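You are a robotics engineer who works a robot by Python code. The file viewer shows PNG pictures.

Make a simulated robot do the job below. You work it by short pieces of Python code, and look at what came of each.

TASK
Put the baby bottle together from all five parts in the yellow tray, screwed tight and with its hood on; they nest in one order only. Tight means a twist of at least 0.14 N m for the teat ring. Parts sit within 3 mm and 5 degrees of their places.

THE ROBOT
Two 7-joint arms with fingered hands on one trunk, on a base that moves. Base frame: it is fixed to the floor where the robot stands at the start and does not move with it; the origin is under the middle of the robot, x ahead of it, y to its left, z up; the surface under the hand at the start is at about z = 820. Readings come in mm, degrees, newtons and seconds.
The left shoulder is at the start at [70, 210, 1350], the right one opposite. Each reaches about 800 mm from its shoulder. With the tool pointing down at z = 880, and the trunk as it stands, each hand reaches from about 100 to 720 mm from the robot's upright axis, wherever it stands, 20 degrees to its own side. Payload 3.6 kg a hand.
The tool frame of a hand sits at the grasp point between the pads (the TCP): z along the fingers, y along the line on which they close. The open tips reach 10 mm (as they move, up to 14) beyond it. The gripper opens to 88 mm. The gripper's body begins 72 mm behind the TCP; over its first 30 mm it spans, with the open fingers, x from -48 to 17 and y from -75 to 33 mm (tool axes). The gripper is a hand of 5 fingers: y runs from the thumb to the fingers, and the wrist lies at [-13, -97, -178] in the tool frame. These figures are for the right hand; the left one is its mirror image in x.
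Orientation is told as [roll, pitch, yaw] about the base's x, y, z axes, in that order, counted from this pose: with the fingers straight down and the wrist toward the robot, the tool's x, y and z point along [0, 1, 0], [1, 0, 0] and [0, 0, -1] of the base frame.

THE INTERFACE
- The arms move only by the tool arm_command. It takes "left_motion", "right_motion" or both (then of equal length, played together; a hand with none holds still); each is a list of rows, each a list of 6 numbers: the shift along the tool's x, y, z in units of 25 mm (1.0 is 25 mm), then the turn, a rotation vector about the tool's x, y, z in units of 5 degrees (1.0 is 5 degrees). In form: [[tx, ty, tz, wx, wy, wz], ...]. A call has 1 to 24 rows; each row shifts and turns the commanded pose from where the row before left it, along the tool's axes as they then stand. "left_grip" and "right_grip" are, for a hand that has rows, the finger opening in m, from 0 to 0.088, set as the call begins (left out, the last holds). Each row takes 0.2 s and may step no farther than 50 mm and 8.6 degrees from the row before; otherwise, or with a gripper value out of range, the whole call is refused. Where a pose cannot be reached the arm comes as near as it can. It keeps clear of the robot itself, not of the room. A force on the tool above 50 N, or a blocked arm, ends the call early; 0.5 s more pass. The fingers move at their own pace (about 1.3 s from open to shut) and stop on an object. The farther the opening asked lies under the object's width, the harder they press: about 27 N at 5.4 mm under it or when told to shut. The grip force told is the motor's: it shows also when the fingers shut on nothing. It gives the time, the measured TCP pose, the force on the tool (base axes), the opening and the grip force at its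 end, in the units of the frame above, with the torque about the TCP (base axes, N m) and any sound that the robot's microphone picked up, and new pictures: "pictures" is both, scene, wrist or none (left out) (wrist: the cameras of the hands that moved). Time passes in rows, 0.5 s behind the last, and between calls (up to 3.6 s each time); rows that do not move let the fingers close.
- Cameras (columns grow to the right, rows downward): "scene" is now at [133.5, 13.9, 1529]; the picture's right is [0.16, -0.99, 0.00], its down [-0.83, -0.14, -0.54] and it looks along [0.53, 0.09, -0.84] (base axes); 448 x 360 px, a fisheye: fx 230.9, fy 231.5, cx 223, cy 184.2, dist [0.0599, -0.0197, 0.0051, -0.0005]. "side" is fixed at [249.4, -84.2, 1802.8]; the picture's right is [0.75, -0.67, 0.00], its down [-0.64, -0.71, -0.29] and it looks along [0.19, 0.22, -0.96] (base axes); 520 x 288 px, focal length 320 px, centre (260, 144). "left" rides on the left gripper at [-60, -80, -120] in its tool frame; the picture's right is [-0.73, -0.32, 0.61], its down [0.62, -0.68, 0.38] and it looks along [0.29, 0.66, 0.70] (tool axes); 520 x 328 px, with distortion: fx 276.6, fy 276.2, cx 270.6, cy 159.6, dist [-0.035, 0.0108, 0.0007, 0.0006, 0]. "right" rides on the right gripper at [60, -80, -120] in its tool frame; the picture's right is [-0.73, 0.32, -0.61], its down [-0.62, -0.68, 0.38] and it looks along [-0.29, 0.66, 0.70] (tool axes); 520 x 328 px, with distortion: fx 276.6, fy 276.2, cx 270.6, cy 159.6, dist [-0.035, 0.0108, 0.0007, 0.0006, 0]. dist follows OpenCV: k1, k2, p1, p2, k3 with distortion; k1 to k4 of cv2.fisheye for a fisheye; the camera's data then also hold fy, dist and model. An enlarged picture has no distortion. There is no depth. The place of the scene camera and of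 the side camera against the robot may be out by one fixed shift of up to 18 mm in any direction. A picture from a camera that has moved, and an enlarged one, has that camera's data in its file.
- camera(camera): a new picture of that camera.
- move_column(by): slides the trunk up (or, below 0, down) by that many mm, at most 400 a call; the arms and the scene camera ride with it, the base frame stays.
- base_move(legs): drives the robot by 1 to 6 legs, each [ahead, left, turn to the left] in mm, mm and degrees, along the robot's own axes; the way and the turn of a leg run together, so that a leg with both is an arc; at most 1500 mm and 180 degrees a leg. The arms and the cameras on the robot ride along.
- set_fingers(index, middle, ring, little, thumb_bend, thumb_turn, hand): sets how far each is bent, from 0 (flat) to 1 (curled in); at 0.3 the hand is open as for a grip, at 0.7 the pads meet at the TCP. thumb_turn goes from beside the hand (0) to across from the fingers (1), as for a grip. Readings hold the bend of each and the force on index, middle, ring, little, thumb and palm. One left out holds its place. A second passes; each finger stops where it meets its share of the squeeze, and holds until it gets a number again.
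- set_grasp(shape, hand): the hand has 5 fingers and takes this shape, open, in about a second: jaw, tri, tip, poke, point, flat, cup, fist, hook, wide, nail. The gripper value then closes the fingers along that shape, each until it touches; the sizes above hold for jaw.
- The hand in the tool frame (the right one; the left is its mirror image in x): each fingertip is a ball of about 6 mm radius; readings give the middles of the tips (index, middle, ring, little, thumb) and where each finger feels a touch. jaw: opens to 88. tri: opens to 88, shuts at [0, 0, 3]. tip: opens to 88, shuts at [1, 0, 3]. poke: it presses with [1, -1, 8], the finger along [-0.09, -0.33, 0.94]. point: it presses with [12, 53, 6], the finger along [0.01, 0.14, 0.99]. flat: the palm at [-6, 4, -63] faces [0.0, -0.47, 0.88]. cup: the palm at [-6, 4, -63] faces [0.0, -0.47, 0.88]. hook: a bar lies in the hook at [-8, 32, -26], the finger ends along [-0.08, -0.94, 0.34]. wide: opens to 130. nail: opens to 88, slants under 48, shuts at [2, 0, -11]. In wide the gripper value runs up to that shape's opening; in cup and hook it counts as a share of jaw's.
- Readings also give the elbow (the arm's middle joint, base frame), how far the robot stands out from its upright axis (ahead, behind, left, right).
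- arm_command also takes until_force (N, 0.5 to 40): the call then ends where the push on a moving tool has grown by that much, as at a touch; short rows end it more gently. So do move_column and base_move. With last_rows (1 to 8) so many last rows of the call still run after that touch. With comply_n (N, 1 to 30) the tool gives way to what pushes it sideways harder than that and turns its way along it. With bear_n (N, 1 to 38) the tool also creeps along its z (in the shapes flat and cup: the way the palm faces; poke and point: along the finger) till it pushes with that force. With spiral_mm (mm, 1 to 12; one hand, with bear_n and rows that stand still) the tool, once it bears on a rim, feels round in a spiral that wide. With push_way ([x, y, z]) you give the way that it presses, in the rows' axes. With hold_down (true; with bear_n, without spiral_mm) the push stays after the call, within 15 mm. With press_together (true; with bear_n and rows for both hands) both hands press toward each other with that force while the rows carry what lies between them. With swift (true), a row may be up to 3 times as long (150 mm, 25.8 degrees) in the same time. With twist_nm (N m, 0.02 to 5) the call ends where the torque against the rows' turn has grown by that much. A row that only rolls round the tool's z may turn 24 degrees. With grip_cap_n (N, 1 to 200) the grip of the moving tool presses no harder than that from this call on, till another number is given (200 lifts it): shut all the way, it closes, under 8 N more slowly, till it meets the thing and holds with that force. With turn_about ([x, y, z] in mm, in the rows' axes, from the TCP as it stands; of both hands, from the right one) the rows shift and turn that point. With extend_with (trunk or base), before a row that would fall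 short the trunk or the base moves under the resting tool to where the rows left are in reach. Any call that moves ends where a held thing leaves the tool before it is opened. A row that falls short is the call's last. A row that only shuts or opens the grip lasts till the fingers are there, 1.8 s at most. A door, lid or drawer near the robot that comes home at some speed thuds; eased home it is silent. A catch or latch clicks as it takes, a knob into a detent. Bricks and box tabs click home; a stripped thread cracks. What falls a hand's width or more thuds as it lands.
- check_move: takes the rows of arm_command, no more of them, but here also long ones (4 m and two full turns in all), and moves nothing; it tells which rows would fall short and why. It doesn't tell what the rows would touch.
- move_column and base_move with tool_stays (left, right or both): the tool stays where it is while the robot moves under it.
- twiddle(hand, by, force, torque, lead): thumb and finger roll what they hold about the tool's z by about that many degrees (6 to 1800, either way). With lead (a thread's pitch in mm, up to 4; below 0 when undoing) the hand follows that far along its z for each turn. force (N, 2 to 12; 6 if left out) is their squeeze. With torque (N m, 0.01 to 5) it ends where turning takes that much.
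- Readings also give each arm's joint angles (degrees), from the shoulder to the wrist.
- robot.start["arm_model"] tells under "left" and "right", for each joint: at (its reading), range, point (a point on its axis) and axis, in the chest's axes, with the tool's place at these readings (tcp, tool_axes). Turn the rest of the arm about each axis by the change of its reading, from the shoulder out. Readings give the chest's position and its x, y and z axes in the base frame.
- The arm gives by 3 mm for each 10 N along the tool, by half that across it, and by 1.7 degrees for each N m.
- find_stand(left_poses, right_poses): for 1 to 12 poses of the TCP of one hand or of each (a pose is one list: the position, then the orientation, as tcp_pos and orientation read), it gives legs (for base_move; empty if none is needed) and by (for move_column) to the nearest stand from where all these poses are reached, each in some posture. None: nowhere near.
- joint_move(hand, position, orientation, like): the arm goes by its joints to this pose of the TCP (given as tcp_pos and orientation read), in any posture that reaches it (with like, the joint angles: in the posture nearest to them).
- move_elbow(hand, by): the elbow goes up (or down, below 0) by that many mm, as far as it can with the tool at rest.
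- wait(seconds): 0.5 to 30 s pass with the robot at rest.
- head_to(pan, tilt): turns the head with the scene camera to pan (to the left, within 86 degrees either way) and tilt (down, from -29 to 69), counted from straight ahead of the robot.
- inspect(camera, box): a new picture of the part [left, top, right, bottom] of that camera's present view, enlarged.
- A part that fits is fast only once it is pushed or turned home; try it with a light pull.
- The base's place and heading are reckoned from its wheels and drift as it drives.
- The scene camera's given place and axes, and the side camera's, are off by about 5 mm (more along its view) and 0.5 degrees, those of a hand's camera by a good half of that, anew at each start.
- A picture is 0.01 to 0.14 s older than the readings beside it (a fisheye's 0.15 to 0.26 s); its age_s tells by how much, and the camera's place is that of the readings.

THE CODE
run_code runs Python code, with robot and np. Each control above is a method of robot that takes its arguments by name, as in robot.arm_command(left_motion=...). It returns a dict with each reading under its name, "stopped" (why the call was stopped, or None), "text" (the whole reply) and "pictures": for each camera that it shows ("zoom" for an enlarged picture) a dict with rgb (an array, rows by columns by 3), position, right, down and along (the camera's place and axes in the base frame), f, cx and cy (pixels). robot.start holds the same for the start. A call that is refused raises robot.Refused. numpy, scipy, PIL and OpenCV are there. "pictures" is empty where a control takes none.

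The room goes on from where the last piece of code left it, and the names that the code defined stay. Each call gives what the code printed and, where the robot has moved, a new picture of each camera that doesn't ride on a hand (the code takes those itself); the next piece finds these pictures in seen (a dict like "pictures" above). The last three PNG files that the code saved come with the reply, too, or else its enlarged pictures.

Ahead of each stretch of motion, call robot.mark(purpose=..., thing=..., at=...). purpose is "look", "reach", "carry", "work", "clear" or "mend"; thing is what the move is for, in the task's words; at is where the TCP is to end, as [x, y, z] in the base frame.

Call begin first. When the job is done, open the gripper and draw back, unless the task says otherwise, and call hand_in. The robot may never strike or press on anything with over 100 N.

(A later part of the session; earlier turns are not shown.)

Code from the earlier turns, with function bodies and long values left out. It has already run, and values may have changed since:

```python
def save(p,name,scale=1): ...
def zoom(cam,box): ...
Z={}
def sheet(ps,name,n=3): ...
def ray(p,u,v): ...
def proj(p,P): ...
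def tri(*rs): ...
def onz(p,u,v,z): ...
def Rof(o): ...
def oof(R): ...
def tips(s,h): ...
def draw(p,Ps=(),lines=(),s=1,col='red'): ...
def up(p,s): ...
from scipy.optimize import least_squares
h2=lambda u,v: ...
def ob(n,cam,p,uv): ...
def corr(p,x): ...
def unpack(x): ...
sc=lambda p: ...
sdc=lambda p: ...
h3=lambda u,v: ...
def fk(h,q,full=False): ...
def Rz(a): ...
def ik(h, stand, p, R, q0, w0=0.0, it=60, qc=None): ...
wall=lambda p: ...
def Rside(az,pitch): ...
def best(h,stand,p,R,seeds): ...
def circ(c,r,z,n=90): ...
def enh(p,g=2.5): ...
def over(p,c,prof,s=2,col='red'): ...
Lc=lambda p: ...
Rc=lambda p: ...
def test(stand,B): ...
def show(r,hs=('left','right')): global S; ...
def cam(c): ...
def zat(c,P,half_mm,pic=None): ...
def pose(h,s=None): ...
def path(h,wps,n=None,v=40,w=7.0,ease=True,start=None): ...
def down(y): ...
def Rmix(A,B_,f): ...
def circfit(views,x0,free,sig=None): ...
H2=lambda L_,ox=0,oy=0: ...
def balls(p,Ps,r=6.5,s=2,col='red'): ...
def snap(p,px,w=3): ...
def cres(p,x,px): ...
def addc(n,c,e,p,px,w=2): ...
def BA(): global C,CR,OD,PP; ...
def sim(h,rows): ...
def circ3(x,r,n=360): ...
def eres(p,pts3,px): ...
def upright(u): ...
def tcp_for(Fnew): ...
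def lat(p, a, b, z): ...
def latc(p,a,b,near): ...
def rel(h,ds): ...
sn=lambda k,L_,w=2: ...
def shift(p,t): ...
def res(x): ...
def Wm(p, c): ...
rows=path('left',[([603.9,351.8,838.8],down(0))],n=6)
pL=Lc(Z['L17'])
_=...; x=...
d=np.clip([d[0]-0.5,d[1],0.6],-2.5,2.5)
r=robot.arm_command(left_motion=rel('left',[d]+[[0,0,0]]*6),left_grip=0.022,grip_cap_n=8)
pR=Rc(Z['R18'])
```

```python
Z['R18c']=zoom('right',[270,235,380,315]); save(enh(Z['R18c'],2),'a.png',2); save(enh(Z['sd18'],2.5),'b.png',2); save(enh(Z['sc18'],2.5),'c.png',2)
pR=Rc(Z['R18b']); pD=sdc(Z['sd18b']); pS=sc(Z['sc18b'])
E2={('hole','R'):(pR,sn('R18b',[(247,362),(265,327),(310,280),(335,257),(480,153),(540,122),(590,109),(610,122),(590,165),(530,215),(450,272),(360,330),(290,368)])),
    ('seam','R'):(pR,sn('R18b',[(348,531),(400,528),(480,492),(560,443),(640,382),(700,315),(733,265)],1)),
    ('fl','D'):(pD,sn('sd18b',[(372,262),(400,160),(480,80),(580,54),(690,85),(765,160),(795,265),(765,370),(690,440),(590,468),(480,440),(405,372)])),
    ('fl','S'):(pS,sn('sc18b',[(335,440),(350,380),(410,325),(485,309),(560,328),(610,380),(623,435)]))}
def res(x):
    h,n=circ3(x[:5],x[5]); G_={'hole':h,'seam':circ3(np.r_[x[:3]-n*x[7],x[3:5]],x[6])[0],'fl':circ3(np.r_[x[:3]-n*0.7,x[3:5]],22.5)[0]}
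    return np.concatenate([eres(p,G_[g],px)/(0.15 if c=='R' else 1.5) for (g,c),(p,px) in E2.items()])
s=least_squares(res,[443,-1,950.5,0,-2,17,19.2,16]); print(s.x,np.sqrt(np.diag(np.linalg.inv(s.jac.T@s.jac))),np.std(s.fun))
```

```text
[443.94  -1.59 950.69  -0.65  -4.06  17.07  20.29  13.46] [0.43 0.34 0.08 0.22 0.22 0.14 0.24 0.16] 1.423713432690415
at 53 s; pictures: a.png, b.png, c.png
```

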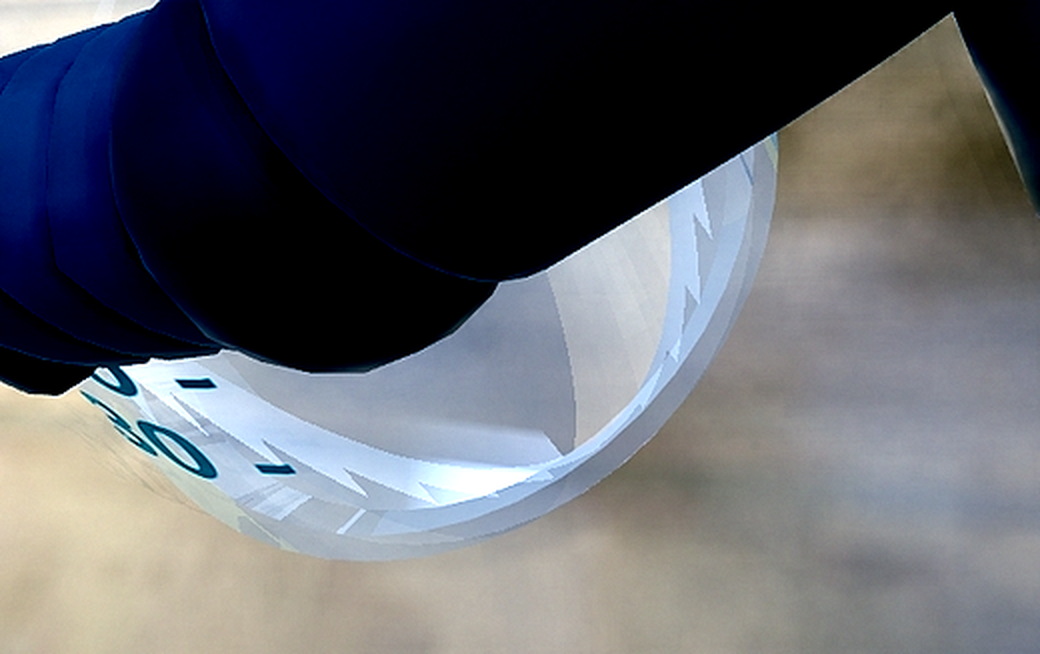

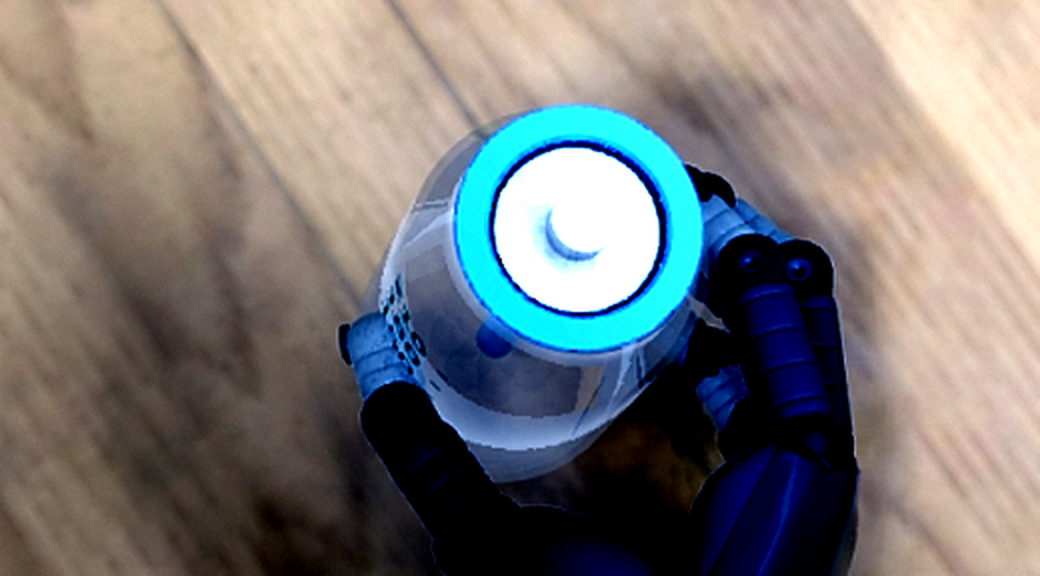

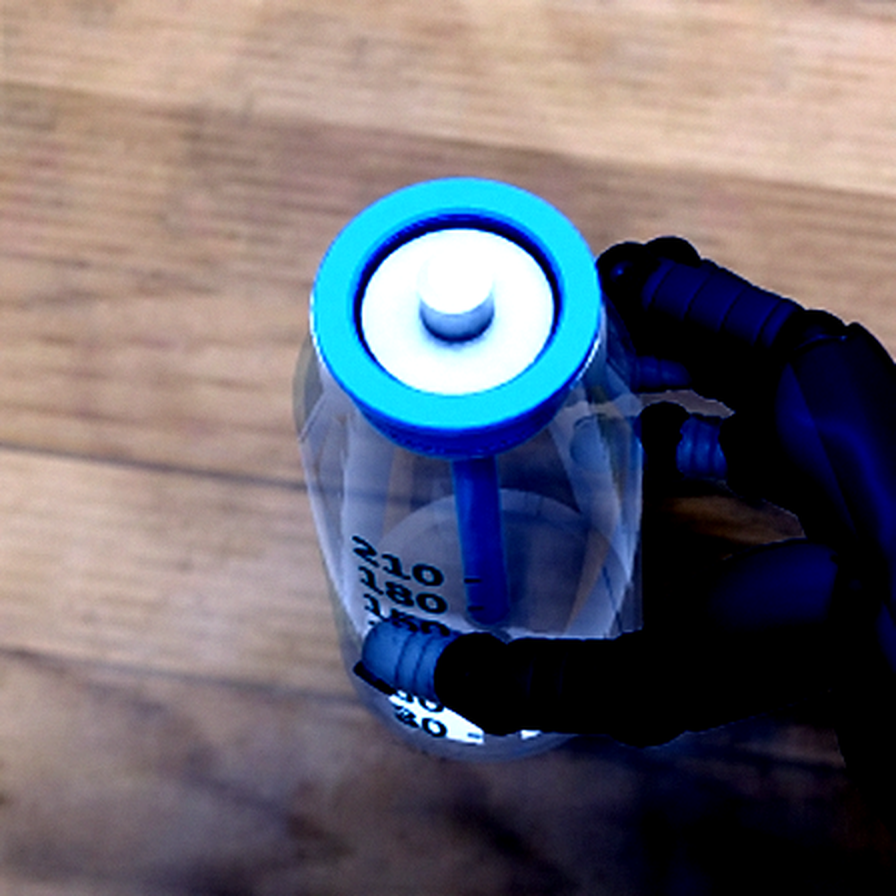

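```python
a=sdc(Z['sd18']); b=sc(Z['sc18'])
print('tip',onz(a,*h2(493,340),837),onz(b,*h2(486,605),837),'top',onz(a,*h2(579,228),950.5),onz(b,*h2(457,302),950.5))
bt=sn('R18c',[(300,552),(360,561),(450,552),(540,516),(630,455),(710,360),(760,260),(777,170)],3)
for rr_ in (26,27,28): print(circfit([(Rc(Z['R18c']),bt)],[443,6,821.5,rr_],[1,1,0,0]))
print(circfit([(Rc(Z['R18c']),bt)],[443,6,821.5,27],[1,1,0,1]))
sheet([over(enh(a,2),(443.4,6.1),[(27.5,821.5)]),over(enh(b,2),(443.4,6.1),[(27.5,821.5)])],'a.png',2)
```

```text
tip [440.65   3.06 837.  ] [440.39   3.96 837.  ] top [443.81  -1.91 950.5 ] [443.18  -0.77 950.5 ]
(array([442.27,   3.6 , 821.5 ,  26.  ]), np.float64(0.8533565000889406))
(array([443.29,   4.24, 821.5 ,  27.  ]), np.float64(0.619708803822477))
(array([444.29,   4.88, 821.5 ,  28.  ]), np.float64(0.40623211417416694))
(array([446.27,   6.13, 821.5 ,  30.  ]), np.float64(0.1112436700796521))
at 53 s; pictures: none, as the robot has not moved
```

View /workdir/runs/start0/a.png

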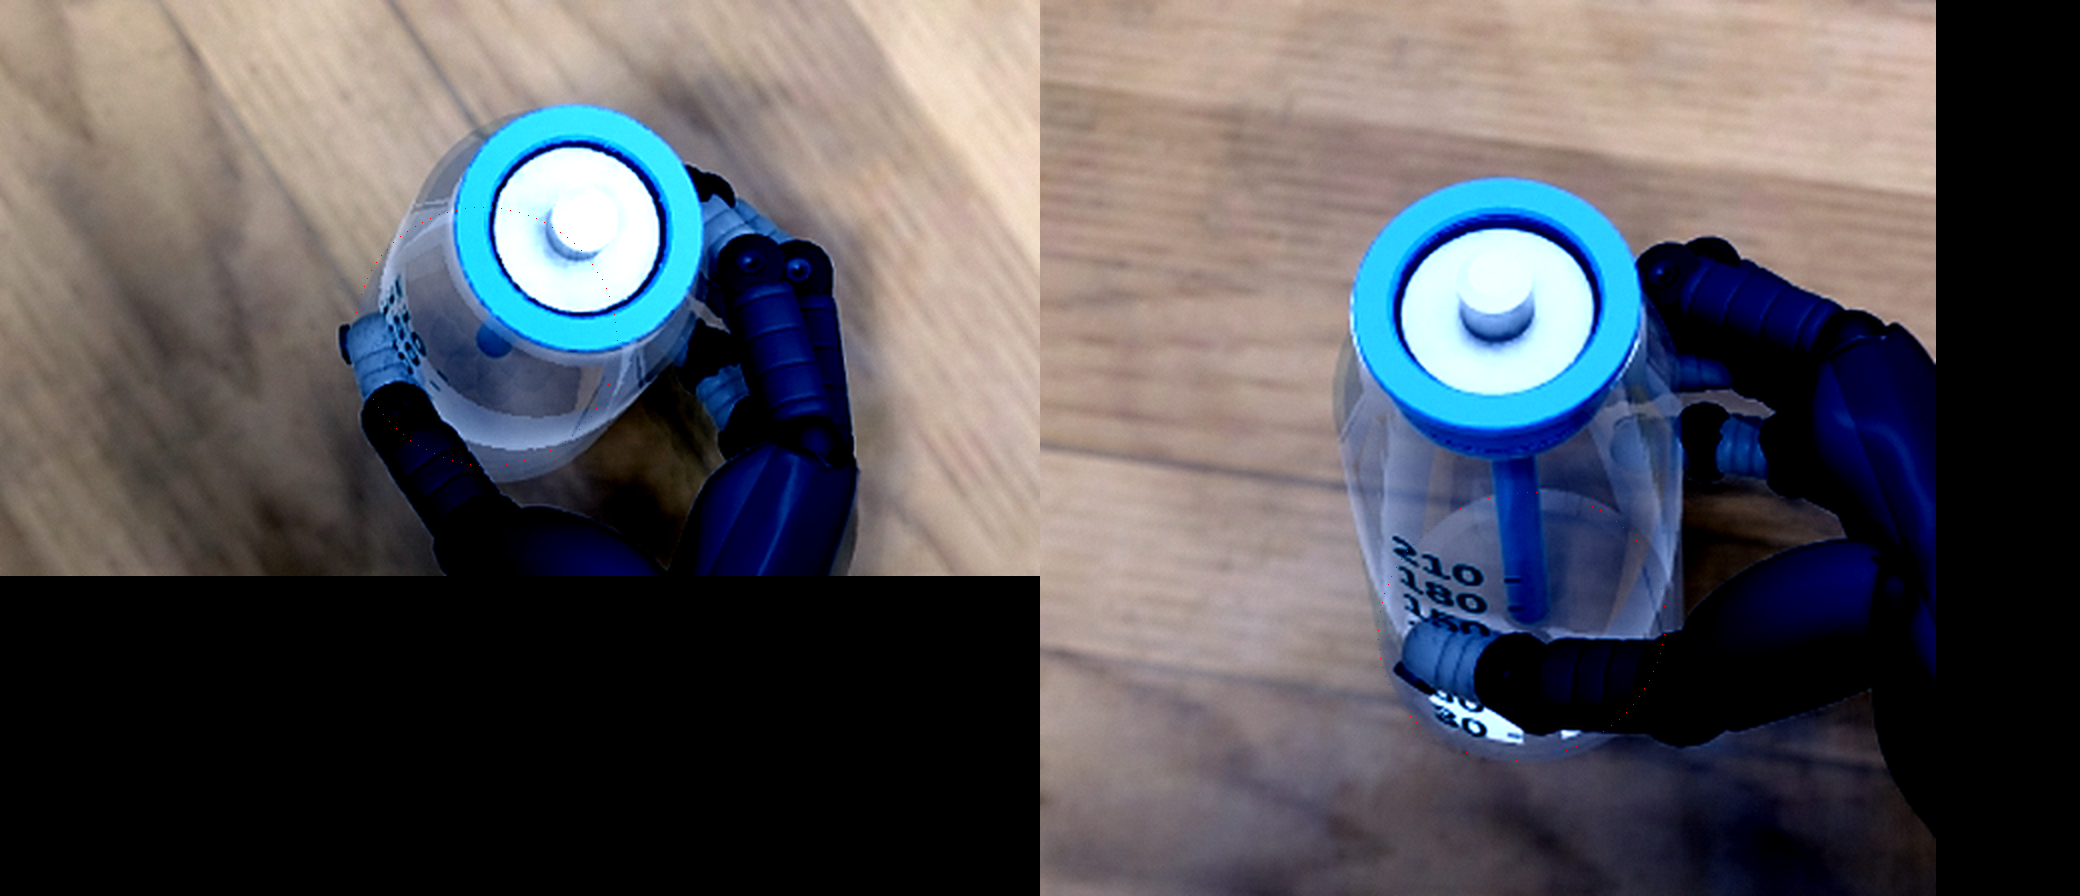

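```python
np.set_printoptions(precision=1)
robot.mark(purpose='carry',thing='teat',at=[442,4,964])
p0,Rl=pose('left')
r1=rel('left',[[0,0,4],[0,0,9],[0,0,14]]); st=sim('left',r1)[-1]
ll=r1+path('left',[([590,315,935],down(-8)),([505,125,992],down(-50)),([448,12,992],down(-78)),([441.5,1.5,978],down(-80))],n=21,start=st)
pr,Rr=pose('right'); Q=upright([np.tan(np.radians(0.7)),np.tan(np.radians(-2.8)),1]); piv=np.array([448,-22,821.5])
rr=path('right',[(piv+Q@(pr-piv)-[0,0,0.4],Q@Rr)],n=8)+[[0]*6]*16
print(np.abs(ll).max(0),robot.check_move(left_motion=ll,right_motion=rr)['text'][:100])
r=robot.arm_command(left_motion=ll,right_motion=rr); show(r); print(r['left_fingertips'])
Z['R19']=zoom('right',[90,35,290,175]); Z['L19']=zat('left',[442,4,960],36); Z['sc19']=zat('scene',[442,4,950],45); save(Z['R19'],'a.png',2); save(Z['L19'],'b.png',2); save(Z['sc19'],'c.png',2)
```

```text
[1.  0.5 1.  0.  0.  0.9] every row is in reach
left fingertips at the last pose, as now bent (base frame): [[439.0, -20.0, 97
t 59.3 stopped: None
left [442.8, 2.2, 977.7] [-0.1, -0.5, -79.6] F [0.2, -0.5, 0.2] T [-0.02, -0.01, -0.02] gap 30.5 gf 7.9 ff [3.3, 3.2, 0.0, 0.1, 6.3, 0.0] 
   q [43.7, 60.8, -58.0, 132.9, 71.3, -59.4, -5.4] elbow [335.2, 371.8, 1133.2] wall 155
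right [441.3, 9.2, 875.1] [72.2, -1.3, -9.8] F [0.0, -0.1, 3.1] T [-0.06, -0.06, -0.03] gap 46.0 gf 11.7 ff [4.6, 3.2, 1.5, 1.8, 10.0, 0.1] 
   q [15.0, 24.2, -69.8, 102.9, -38.1, -18.3, 141.0] elbow [151.2, -382.0, 966.8] 
[[-7.7, 19.8, 2.7], [7.2, 21.1, 2.5], [20.5, -4.6, -55.2], [30.7, -4.8, -59.2], [-0.4, -22.1, 2.9]]
at 59 s; pictures: scene, side, a.png, b.png, c.png
```

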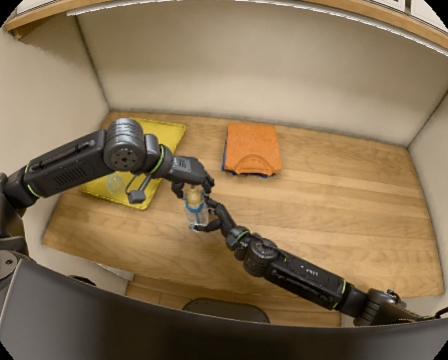

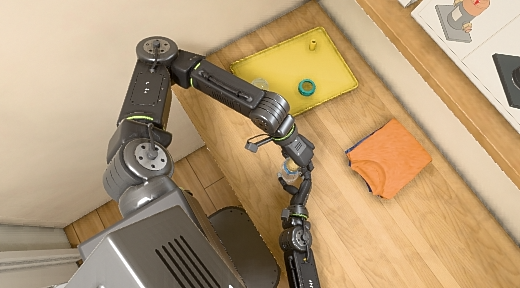

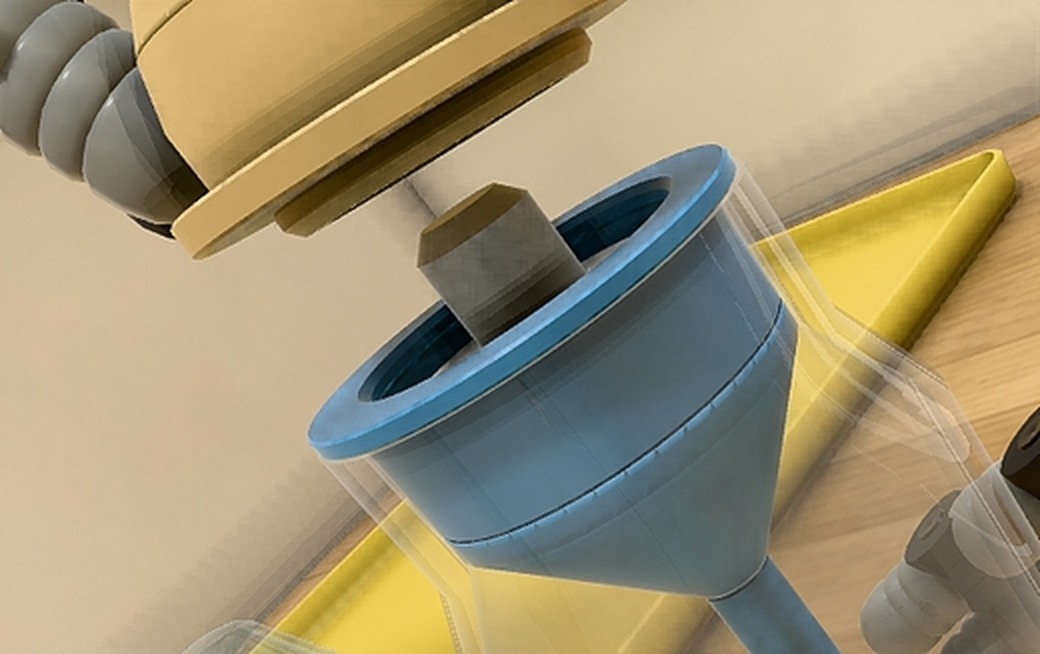

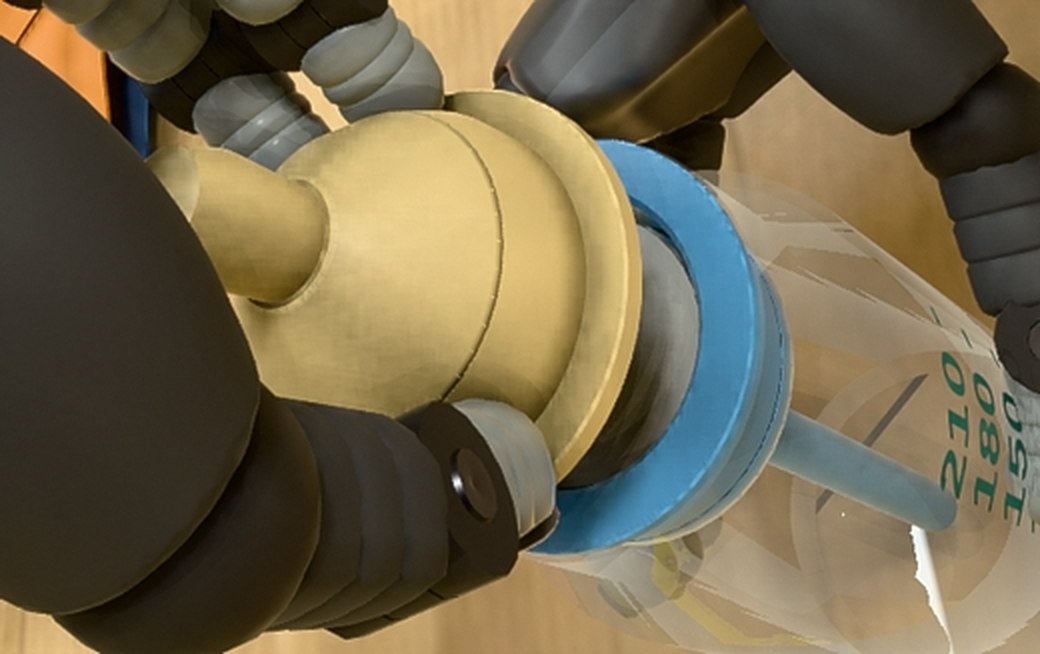

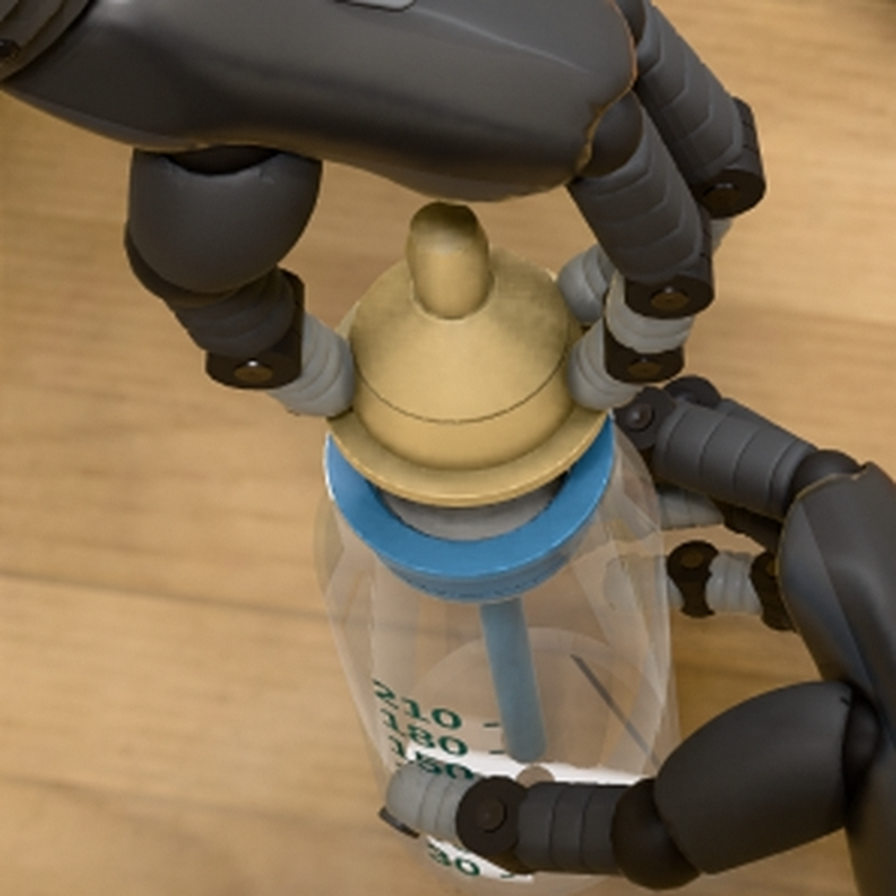

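```python
np.set_printoptions(precision=2)
pR=Rc(Z['R19']); pL=Lc(Z['L19']); pS=sc(Z['sc19'])
E={('hole','R'):sn('R19',[(358,395),(380,362),(420,322),(440,305),(560,218),(610,188),(655,173),(671,183),(650,220),(590,275),(500,342),(440,380),(385,401)]),
   ('hole','L'):sn('L19',[(640,200),(680,245),(700,310),(693,380),(660,443),(610,480)]),
   ('hole','S'):sn('sc19',[(392,515),(430,536),(490,538),(545,510),(565,485)]),
   ('fbot','R'):sn('R19',[(200,258),(235,240),(270,218),(600,21),(620,5)],1),
   ('ftop','R'):sn('R19',[(175,222),(230,176),(300,127),(380,76),(460,28)],1),
   ('ftop','L'):sn('L19',[(455,94),(495,90),(550,108),(600,160),(625,230),(626,300),(605,380),(565,445)],1),
   ('fbot','L'):sn('L19',[(632,205),(641,270),(630,345),(600,425),(570,470)],1),
   ('fbot','S'):sn('sc19',[(345,458),(390,491),(460,507),(530,494),(580,457)]),
   ('sk','R'):sn('R19',[(305,235),(350,212),(420,170),(500,118),(560,82),(587,64)],1)}
def res(x):
    cams_={'R':pR,'L':shift(pL,x[10:13]),'S':shift(pS,x[13:16])}
    top,n=circ3(x[5:10],x[16]); G_={'hole':circ3(x[:5],17.1)[0],'ftop':top,'fbot':top-n*x[17],'sk':circ3(np.r_[x[5:8]-n*x[18],x[8:10]],x[19])[0]}
    return np.r_[np.concatenate([eres(cams_[c],G_[g],px) for (g,c),px in E.items()])/0.15,x[10:16]/3,(x[16]-22.55)/.15,(x[17]-2.5)/.4]
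s=least_squares(res,[442,3,950.5,0,0,442,3,969,0,0,0,0,0,0,0,0,22.5,2.5,6,14.5],loss='soft_l1'); x=s.x
print('hole',x[:5],'teat',x[5:10],'camL',x[10:13],'camS',x[13:16],'dims',x[16:],'rms',np.std(s.fun)*.15); print('diff',x[5:8]-x[:3])
print('R lateral: hole',latc(pR,(358,396),(671,179),[442,3,950]),'skirt',latc(pR,(275,213),(581,27),[442,3,965]),'cone',latc(pR,(709,600),(765,556),[442,3,914]))
```

```text
hole [440.68   2.25 950.8   -0.95  -0.05] teat [443.34   1.34 968.43   4.77  -0.03] camL [-0.47 -1.94  0.87] camS [-1.04 -0.41 -0.1 ] dims [22.54  2.57  5.36 15.51] rms 0.15079690469061546
diff [ 2.65 -0.91 17.63]
R lateral: hole (array([441.99,   3.01, 950.27]), np.float64(17.294924160540745)) skirt (array([443.64,   0.71, 965.62]), np.float64(15.295137139093054)) cone (array([441.83,   3.23, 913.46]), np.float64(3.7578879728223327))
at 59 s; pictures: none, as the robot has not moved
```

```python
np.set_printoptions(precision=1)
p0,Rl=pose('left'); F=x[5:8]+[0.47,1.94,-0.87]; Q=upright([np.tan(np.radians(5.0)),0,1]); dxy=np.r_[x[:2]-x[5:7],0]
p1=F+dxy+Q@(p0-F)
r1=path('left',[(p1-[0,0,7],Q@Rl)],n=3,ease=False); st=sim('left',r1)[-1]
r2=[[float(v) for v in np.r_[st[1].T@np.array([0,0,-d])/25,0,0,0]] for d in (2.5,2,2,1.5,1.2)]
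r=robot.arm_command(left_motion=r1+r2,until_force=3); show(r); print(r['left_fingertips'])
Z['R20']=zoom('right',[90,35,290,175]); Z['L20']=zat('left',[442,4,955],36); save(Z['R20'],'a.png',2); save(Z['L20'],'b.png',2)
```

```text
t 61.2 stopped: None
left [440.7, 2.2, 962.0] [5.1, -1.2, -79.6] F [-0.2, 0.1, 1.0] T [-0.03, 0.04, 0.02] gap 30.5 gf 7.5 ff [4.9, 3.1, 0.0, 0.0, 6.9, 0.0] 
   q [40.3, 61.8, -59.3, 135.6, 61.7, -56.4, -3.7] elbow [324.1, 378.3, 1128.5] wall 150
right [441.2, 9.1, 875.2] [72.2, -1.3, -9.8] F [-0.4, -0.3, 2.0] T [-0.07, -0.06, 0.0] gap 45.7 gf 13.6 ff [6.2, 4.3, 2.1, 2.1, 14.2, 0.0] 
   q [14.9, 24.2, -69.7, 102.9, -38.1, -18.3, 141.1] elbow [151.2, -382.0, 966.8] 
[[-7.7, 19.8, 2.7], [7.2, 21.1, 2.5], [20.5, -4.6, -55.2], [30.7, -4.8, -59.2], [-0.4, -22.1, 2.9]]
at 61 s; pictures: scene, side, a.png, b.png
```

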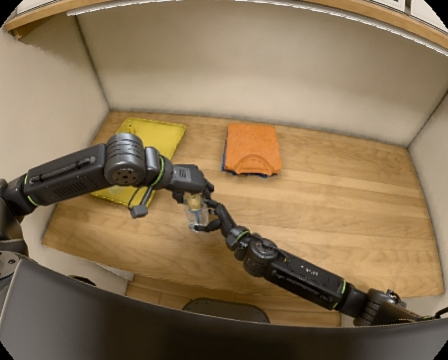

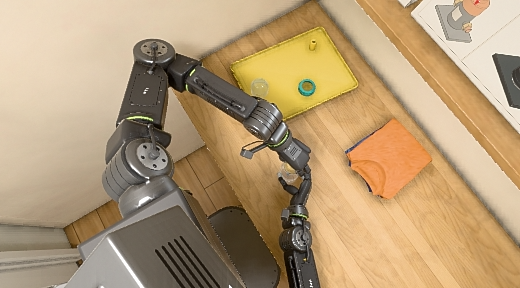

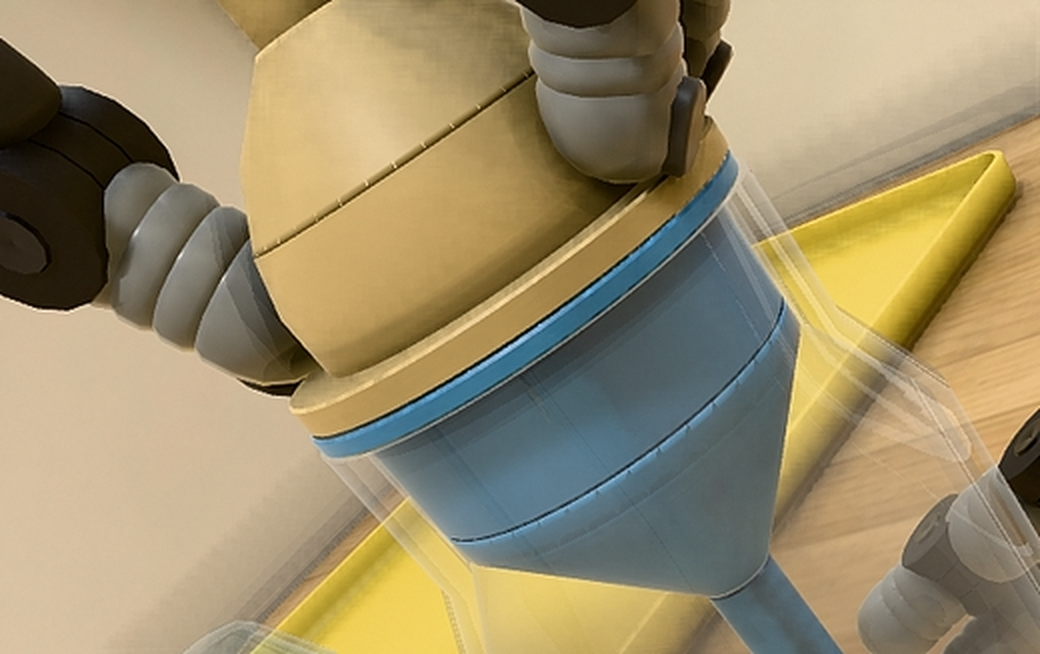

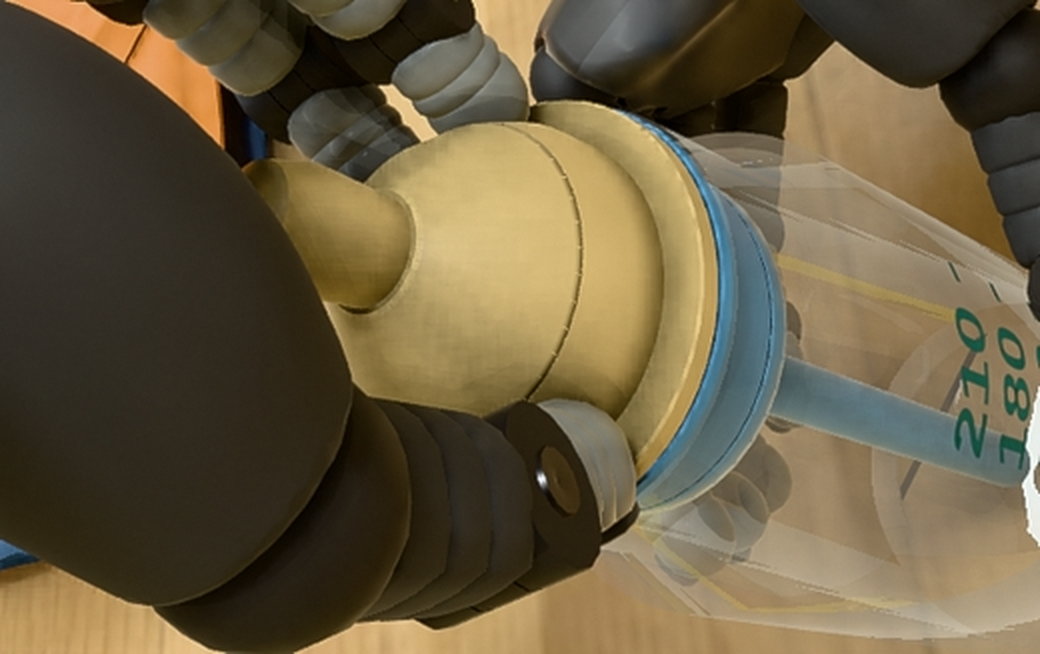

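```python
robot.mark(purpose='clear',thing='teat',at=[441,2,1008])
p0,Rl=pose('left')
r1=rel('left',[[0,0,0],[0,0,0],[0,0,3],[0,0,10],[0,0,16]]); st=sim('left',r1)[-1]
ll=r1+path('left',[([452,10,1012],down(-76)),([530,65,1003],down(-54)),([660,155,925],down(-16)),([688.8,174.5,872],down(-10))],n=18,start=st)
print(np.abs(ll).max(0),robot.check_move(left_motion=ll)['text'][:100])
robot.mark(purpose='reach',thing='teat ring',at=[689,174.5,835])
r=robot.arm_command(left_motion=ll,left_grip=0.076); show(r); print(r['left_fingertips'])
Z['L21']=zat('left',[689,174.5,836],45); Z['R21']=zoom('right',[60,10,330,190]); Z['sc21']=zat('scene',[442,4,950],45); save(Z['L21'],'a.png',2); save(Z['R21'],'b.png',2); save(Z['sc21'],'c.png',2)
```

```text
[0.9 0.4 0.8 0.2 0.6 1. ] every row is in reach
left fingertips at the last pose, as now bent (base frame): [[706.0, 163.0, 86
t 67.4 stopped: None
left [689.1, 173.2, 872.0] [0.1, 0.1, -10.3] F [0.0, 0.4, 0.5] T [0.02, -0.03, 0.0] gap 76.1 gf 0.0 ff [0.0, 0.0, 0.0, 0.1, 0.0, 0.0] 
   q [40.8, 53.7, -53.9, 86.3, 43.6, -49.7, 33.9] elbow [345.3, 350.1, 1103.8] wall 175
right [441.3, 9.2, 875.1] [72.2, -1.3, -9.8] F [-0.8, 0.4, 2.0] T [-0.1, -0.08, -0.02] gap 45.7 gf 13.4 ff [6.1, 4.2, 2.0, 2.2, 13.6, 0.0] 
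   q [15.2, 24.4, -70.0, 103.4, -37.8, -18.7, 140.9] elbow [151.7, -383.4, 964.8] 
[[-8.0, 44.0, 3.6], [7.2, 43.4, 2.5], [20.7, -5.8, -46.4], [30.9, -7.5, -52.6], [0.2, -44.5, 2.2]]
at 67 s; pictures: scene, side, a.png, b.png, c.png
```

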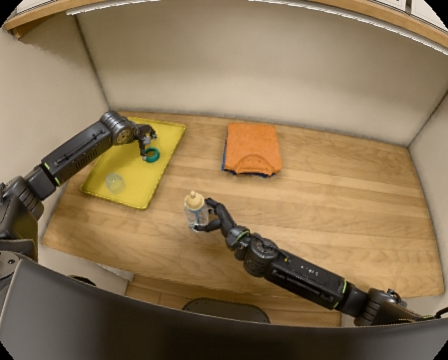

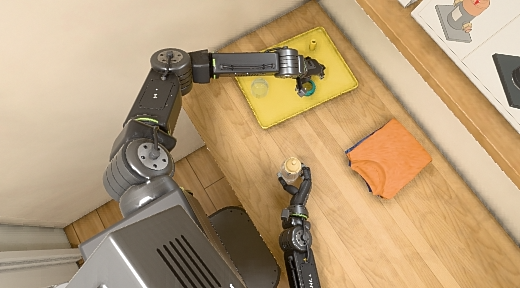

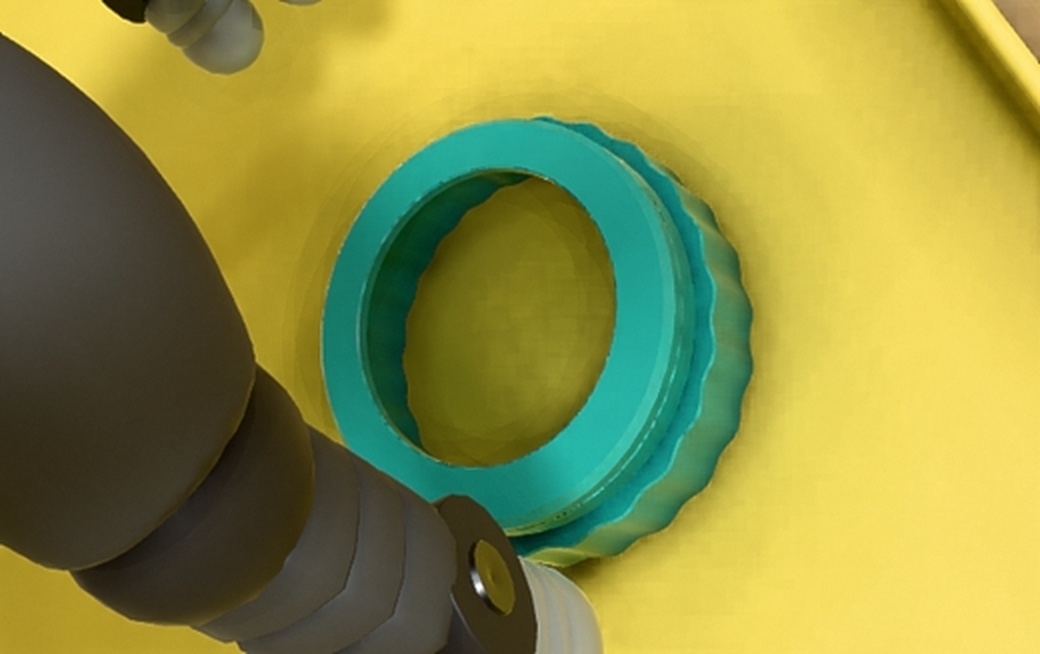

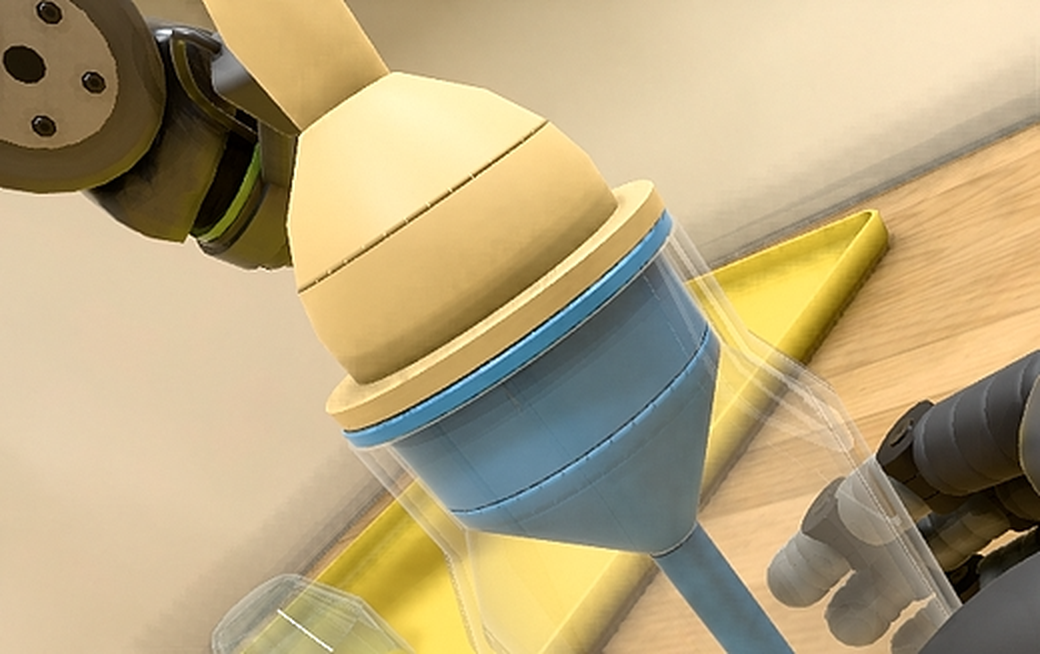

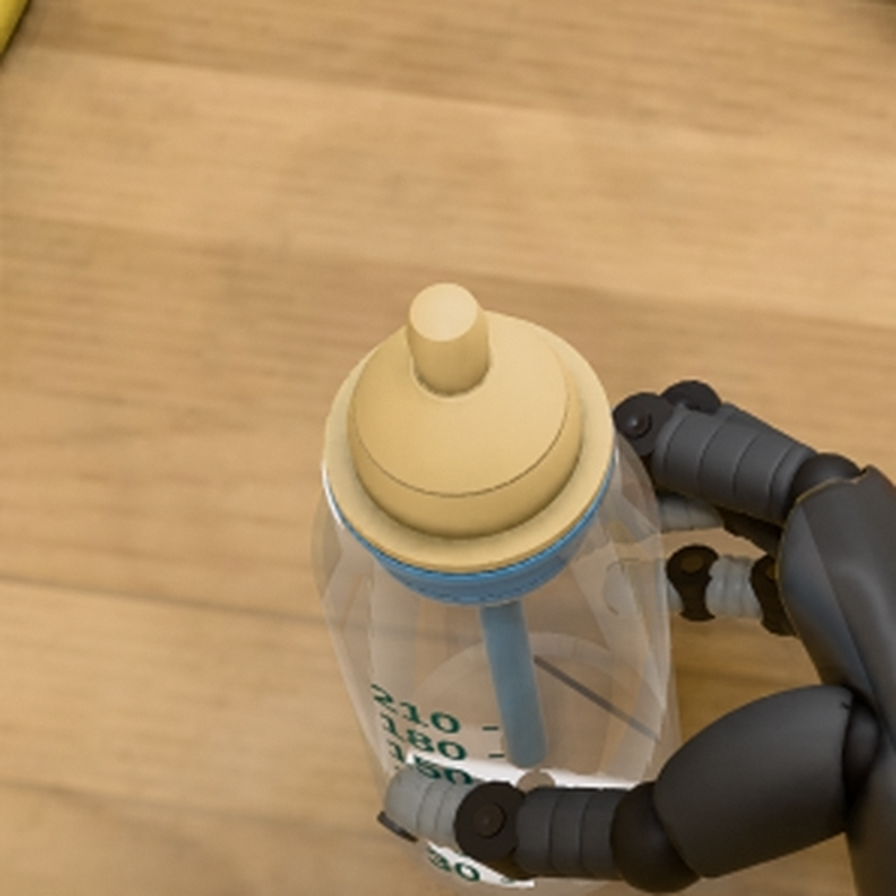

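```python
np.set_printoptions(precision=2)
pL=Lc(Z['L21'])
hh=sn('L21',[(357,330),(372,255),(420,198),(490,167),(560,185),(603,235),(617,305),(598,385),(545,445),(480,467),(420,452),(372,395)])
print(circfit([(pL,hh)],[689,174,842,19.08],[1,1,1,0])); xr,_=circfit([(pL,hh)],[689,174,842.1,19.08],[1,1,0,1]); print(xr,_)
print('outer top',circfit([(pL,sn('L21',[(322,330),(340,245),(390,175),(460,128),(520,119),(335,420)]))],[*xr[:2],841.5,26],[0,0,0,1]))
for nm,px in (('shoulder',[(700,240),(714,290),(716,345),(706,395),(680,445),(640,500)]),('bottom',[(738,260),(750,310),(752,355),(741,402),(718,460),(672,520),(620,553)])):
    for rr_ in (28.6,29.2): print(nm,circfit([(pL,H2(px))],[*xr[:2],830,rr_],[0,0,1,0]))
pR=Rc(Z['R2','tray'])
for nm,a,b in (('top',(244,1192-654),(425,1054-654)),('shoulder',(251,1221-654),(449,1068-654)),('bottom',(285,1262-654),(483,1112-654))): print(nm,latc(pR,a,b,[689,174,835]))
```

```text
(array([688.22, 174.79, 842.13,  19.08]), np.float64(0.08968779100712264))
[688.24 174.8  842.1   19.08] 0.08970642902875668
outer top (array([688.24, 174.8 , 841.5 ,  26.05]), np.float64(0.048709369212270176))
shoulder (array([688.24, 174.8 , 835.3 ,  28.6 ]), np.float64(0.24889599898978265))
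shoulder (array([688.24, 174.8 , 836.74,  29.2 ]), np.float64(0.30909213492029664))
bottom (array([688.24, 174.8 , 824.26,  28.6 ]), np.float64(0.2161583495153565))
bottom (array([688.24, 174.8 , 825.89,  29.2 ]), np.float64(0.1448788379951092))
top (array([689.16, 173.78, 842.7 ]), np.float64(25.864436259487046))
shoulder (array([688.96, 174.05, 836.49]), np.float64(28.586491632592402))
bottom (array([688.9 , 174.14, 823.51]), np.float64(28.70592348425433))
at 67 s; pictures: none, as the robot has not moved
```

```python
np.set_printoptions(precision=1)
r=robot.arm_command(left_motion=path('left',[([687.9,174.9,834.4],down(-10))],n=5)); show(r,['left']); print(r['left_fingertips'])
Z['L22']=zat('left',[688,174.5,836],45); Z['sc22']=zat('scene',[688,174.5,836],55); save(Z['L22'],'a.png',2); save(Z['sc22'],'b.png',2)
def autocirc(p,x,r,n=40,w=4,tilt=False,arc=None,thr=0):
    """snap the projected circle to edges"""
    pts3=circ3(np.r_[x[:3],x[3:5] if len(x)>4 else [0,0]],r,n)[0]; uv=proj(p,pts3); H,W=p['rgb'].shape[:2]
    return [tuple(q) for q in uv if w+1<q[0]<W-w-1 and w+1<q[1]<H-w-1]
save(over(Lc(Z['L22']),xr,[(19.08,842.1)]),'a.png')
```

```text
t 68.8 stopped: None
left [685.8, 174.6, 832.5] [0.1, 0.2, -9.8] F [0.2, 0.0, 1.0] T [0.04, -0.07, 0.01] gap 76.0 gf 0.1 ff [0.0, 1.5, 0.0, 0.0, 0.0, 0.1] 
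   q [38.3, 51.0, -54.4, 81.3, 41.1, -45.2, 34.1] elbow [344.6, 340.1, 1086.0] wall 185
[[-8.0, 44.0, 3.6], [7.2, 43.4, 2.5], [20.7, -5.8, -46.4], [30.9, -7.5, -52.6], [0.2, -44.5, 2.2]]
at 69 s; pictures: scene, side, b.png, a.png
```

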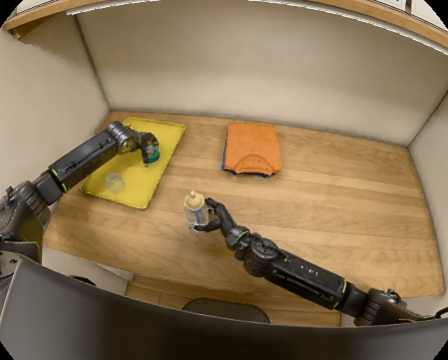

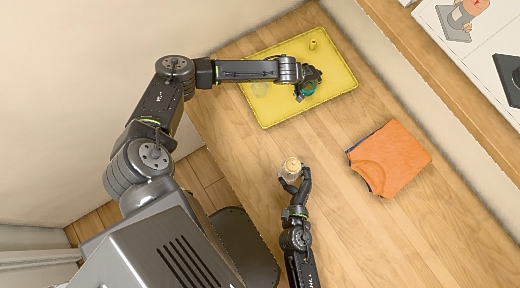

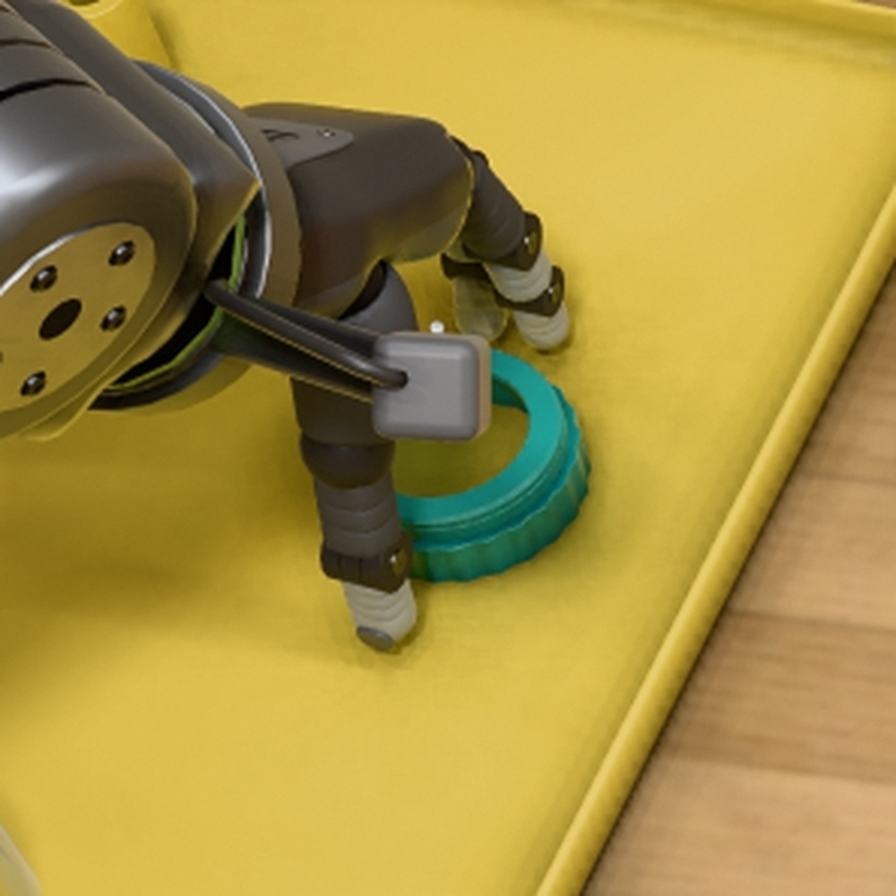

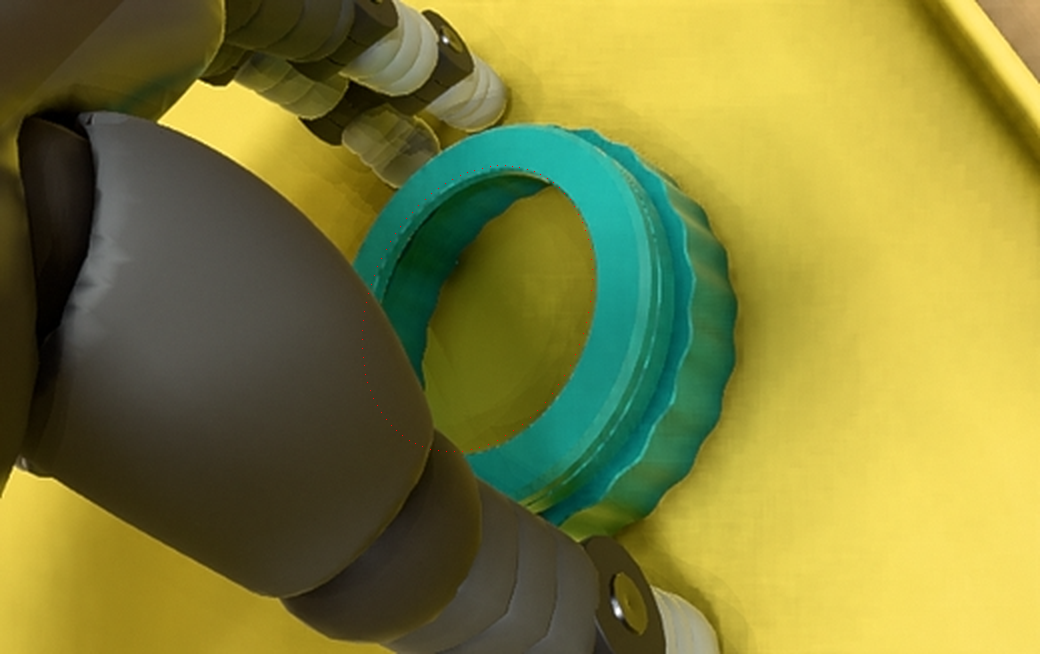

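```python
r=robot.arm_command(left_motion=rel('left',[[1.7,0.2,1.3]]+[[0,0,0]]*6),left_grip=0.044,grip_cap_n=10); show(r,['left']); print(r['left_fingertips'])
Z['L23']=zat('left',[688,174.5,836],45); save(over(Lc(Z['L23']),xr,[(19.08,842.1)]),'a.png')
for y in (-45,-60,-70):
    rows=path('left',[([688,175,870],down(-10)),([530,65,1010],down(y+10)),([442,3,1014],down(y)),([442,3,965],down(y))],n=16,ease=False)
    print(y,robot.check_move(left_motion=rows)['text'].split('\n')[0][:170])
for y0,y1 in ((-60,30),(-60,10),(-60,-180),(-60,-200)):
    rows=path('left',[([688,175,870],down(-10)),([530,65,1010],down(-50)),([442,3,1014],down(y0)),([442,3,955],down(y0))],n=12,ease=False)+[[0,0,0,0,0,(y0-y1)/12/5]]*12
    print(y0,y1,robot.check_move(left_motion=rows)['text'].split('\n')[0][:170])
```

```text
t 70.5 stopped: None
left [688.5, 175.1, 834.8] [0.1, 0.2, -9.8] F [0.0, 0.2, -0.6] T [-0.02, 0.02, 0.02] gap 52.5 gf 9.6 ff [4.4, 5.0, 0.0, 0.1, 9.5, 0.0] 
   q [38.4, 50.9, -54.4, 81.2, 41.2, -45.4, 34.0] elbow [344.4, 340.5, 1086.9] wall 184
[[-7.6, 32.4, 2.8], [6.5, 32.0, 2.5], [21.0, -5.9, -52.3], [29.2, -6.6, -57.1], [0.3, -32.5, 3.4]]
-45 left hand would fall short: row 14 (row 14: joint 4 at its end (1 is at the shoulder); short by 16.0 mm and 2.0 degrees; another posture of the arm reaches the last pose;
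-60 every row is in reach
-70 every row is in reach
-60 30 every row is in reach
-60 10 every row is in reach
-60 -180 every row is in reach
-60 -200 every row is in reach
at 71 s; pictures: scene, side, a.png
```

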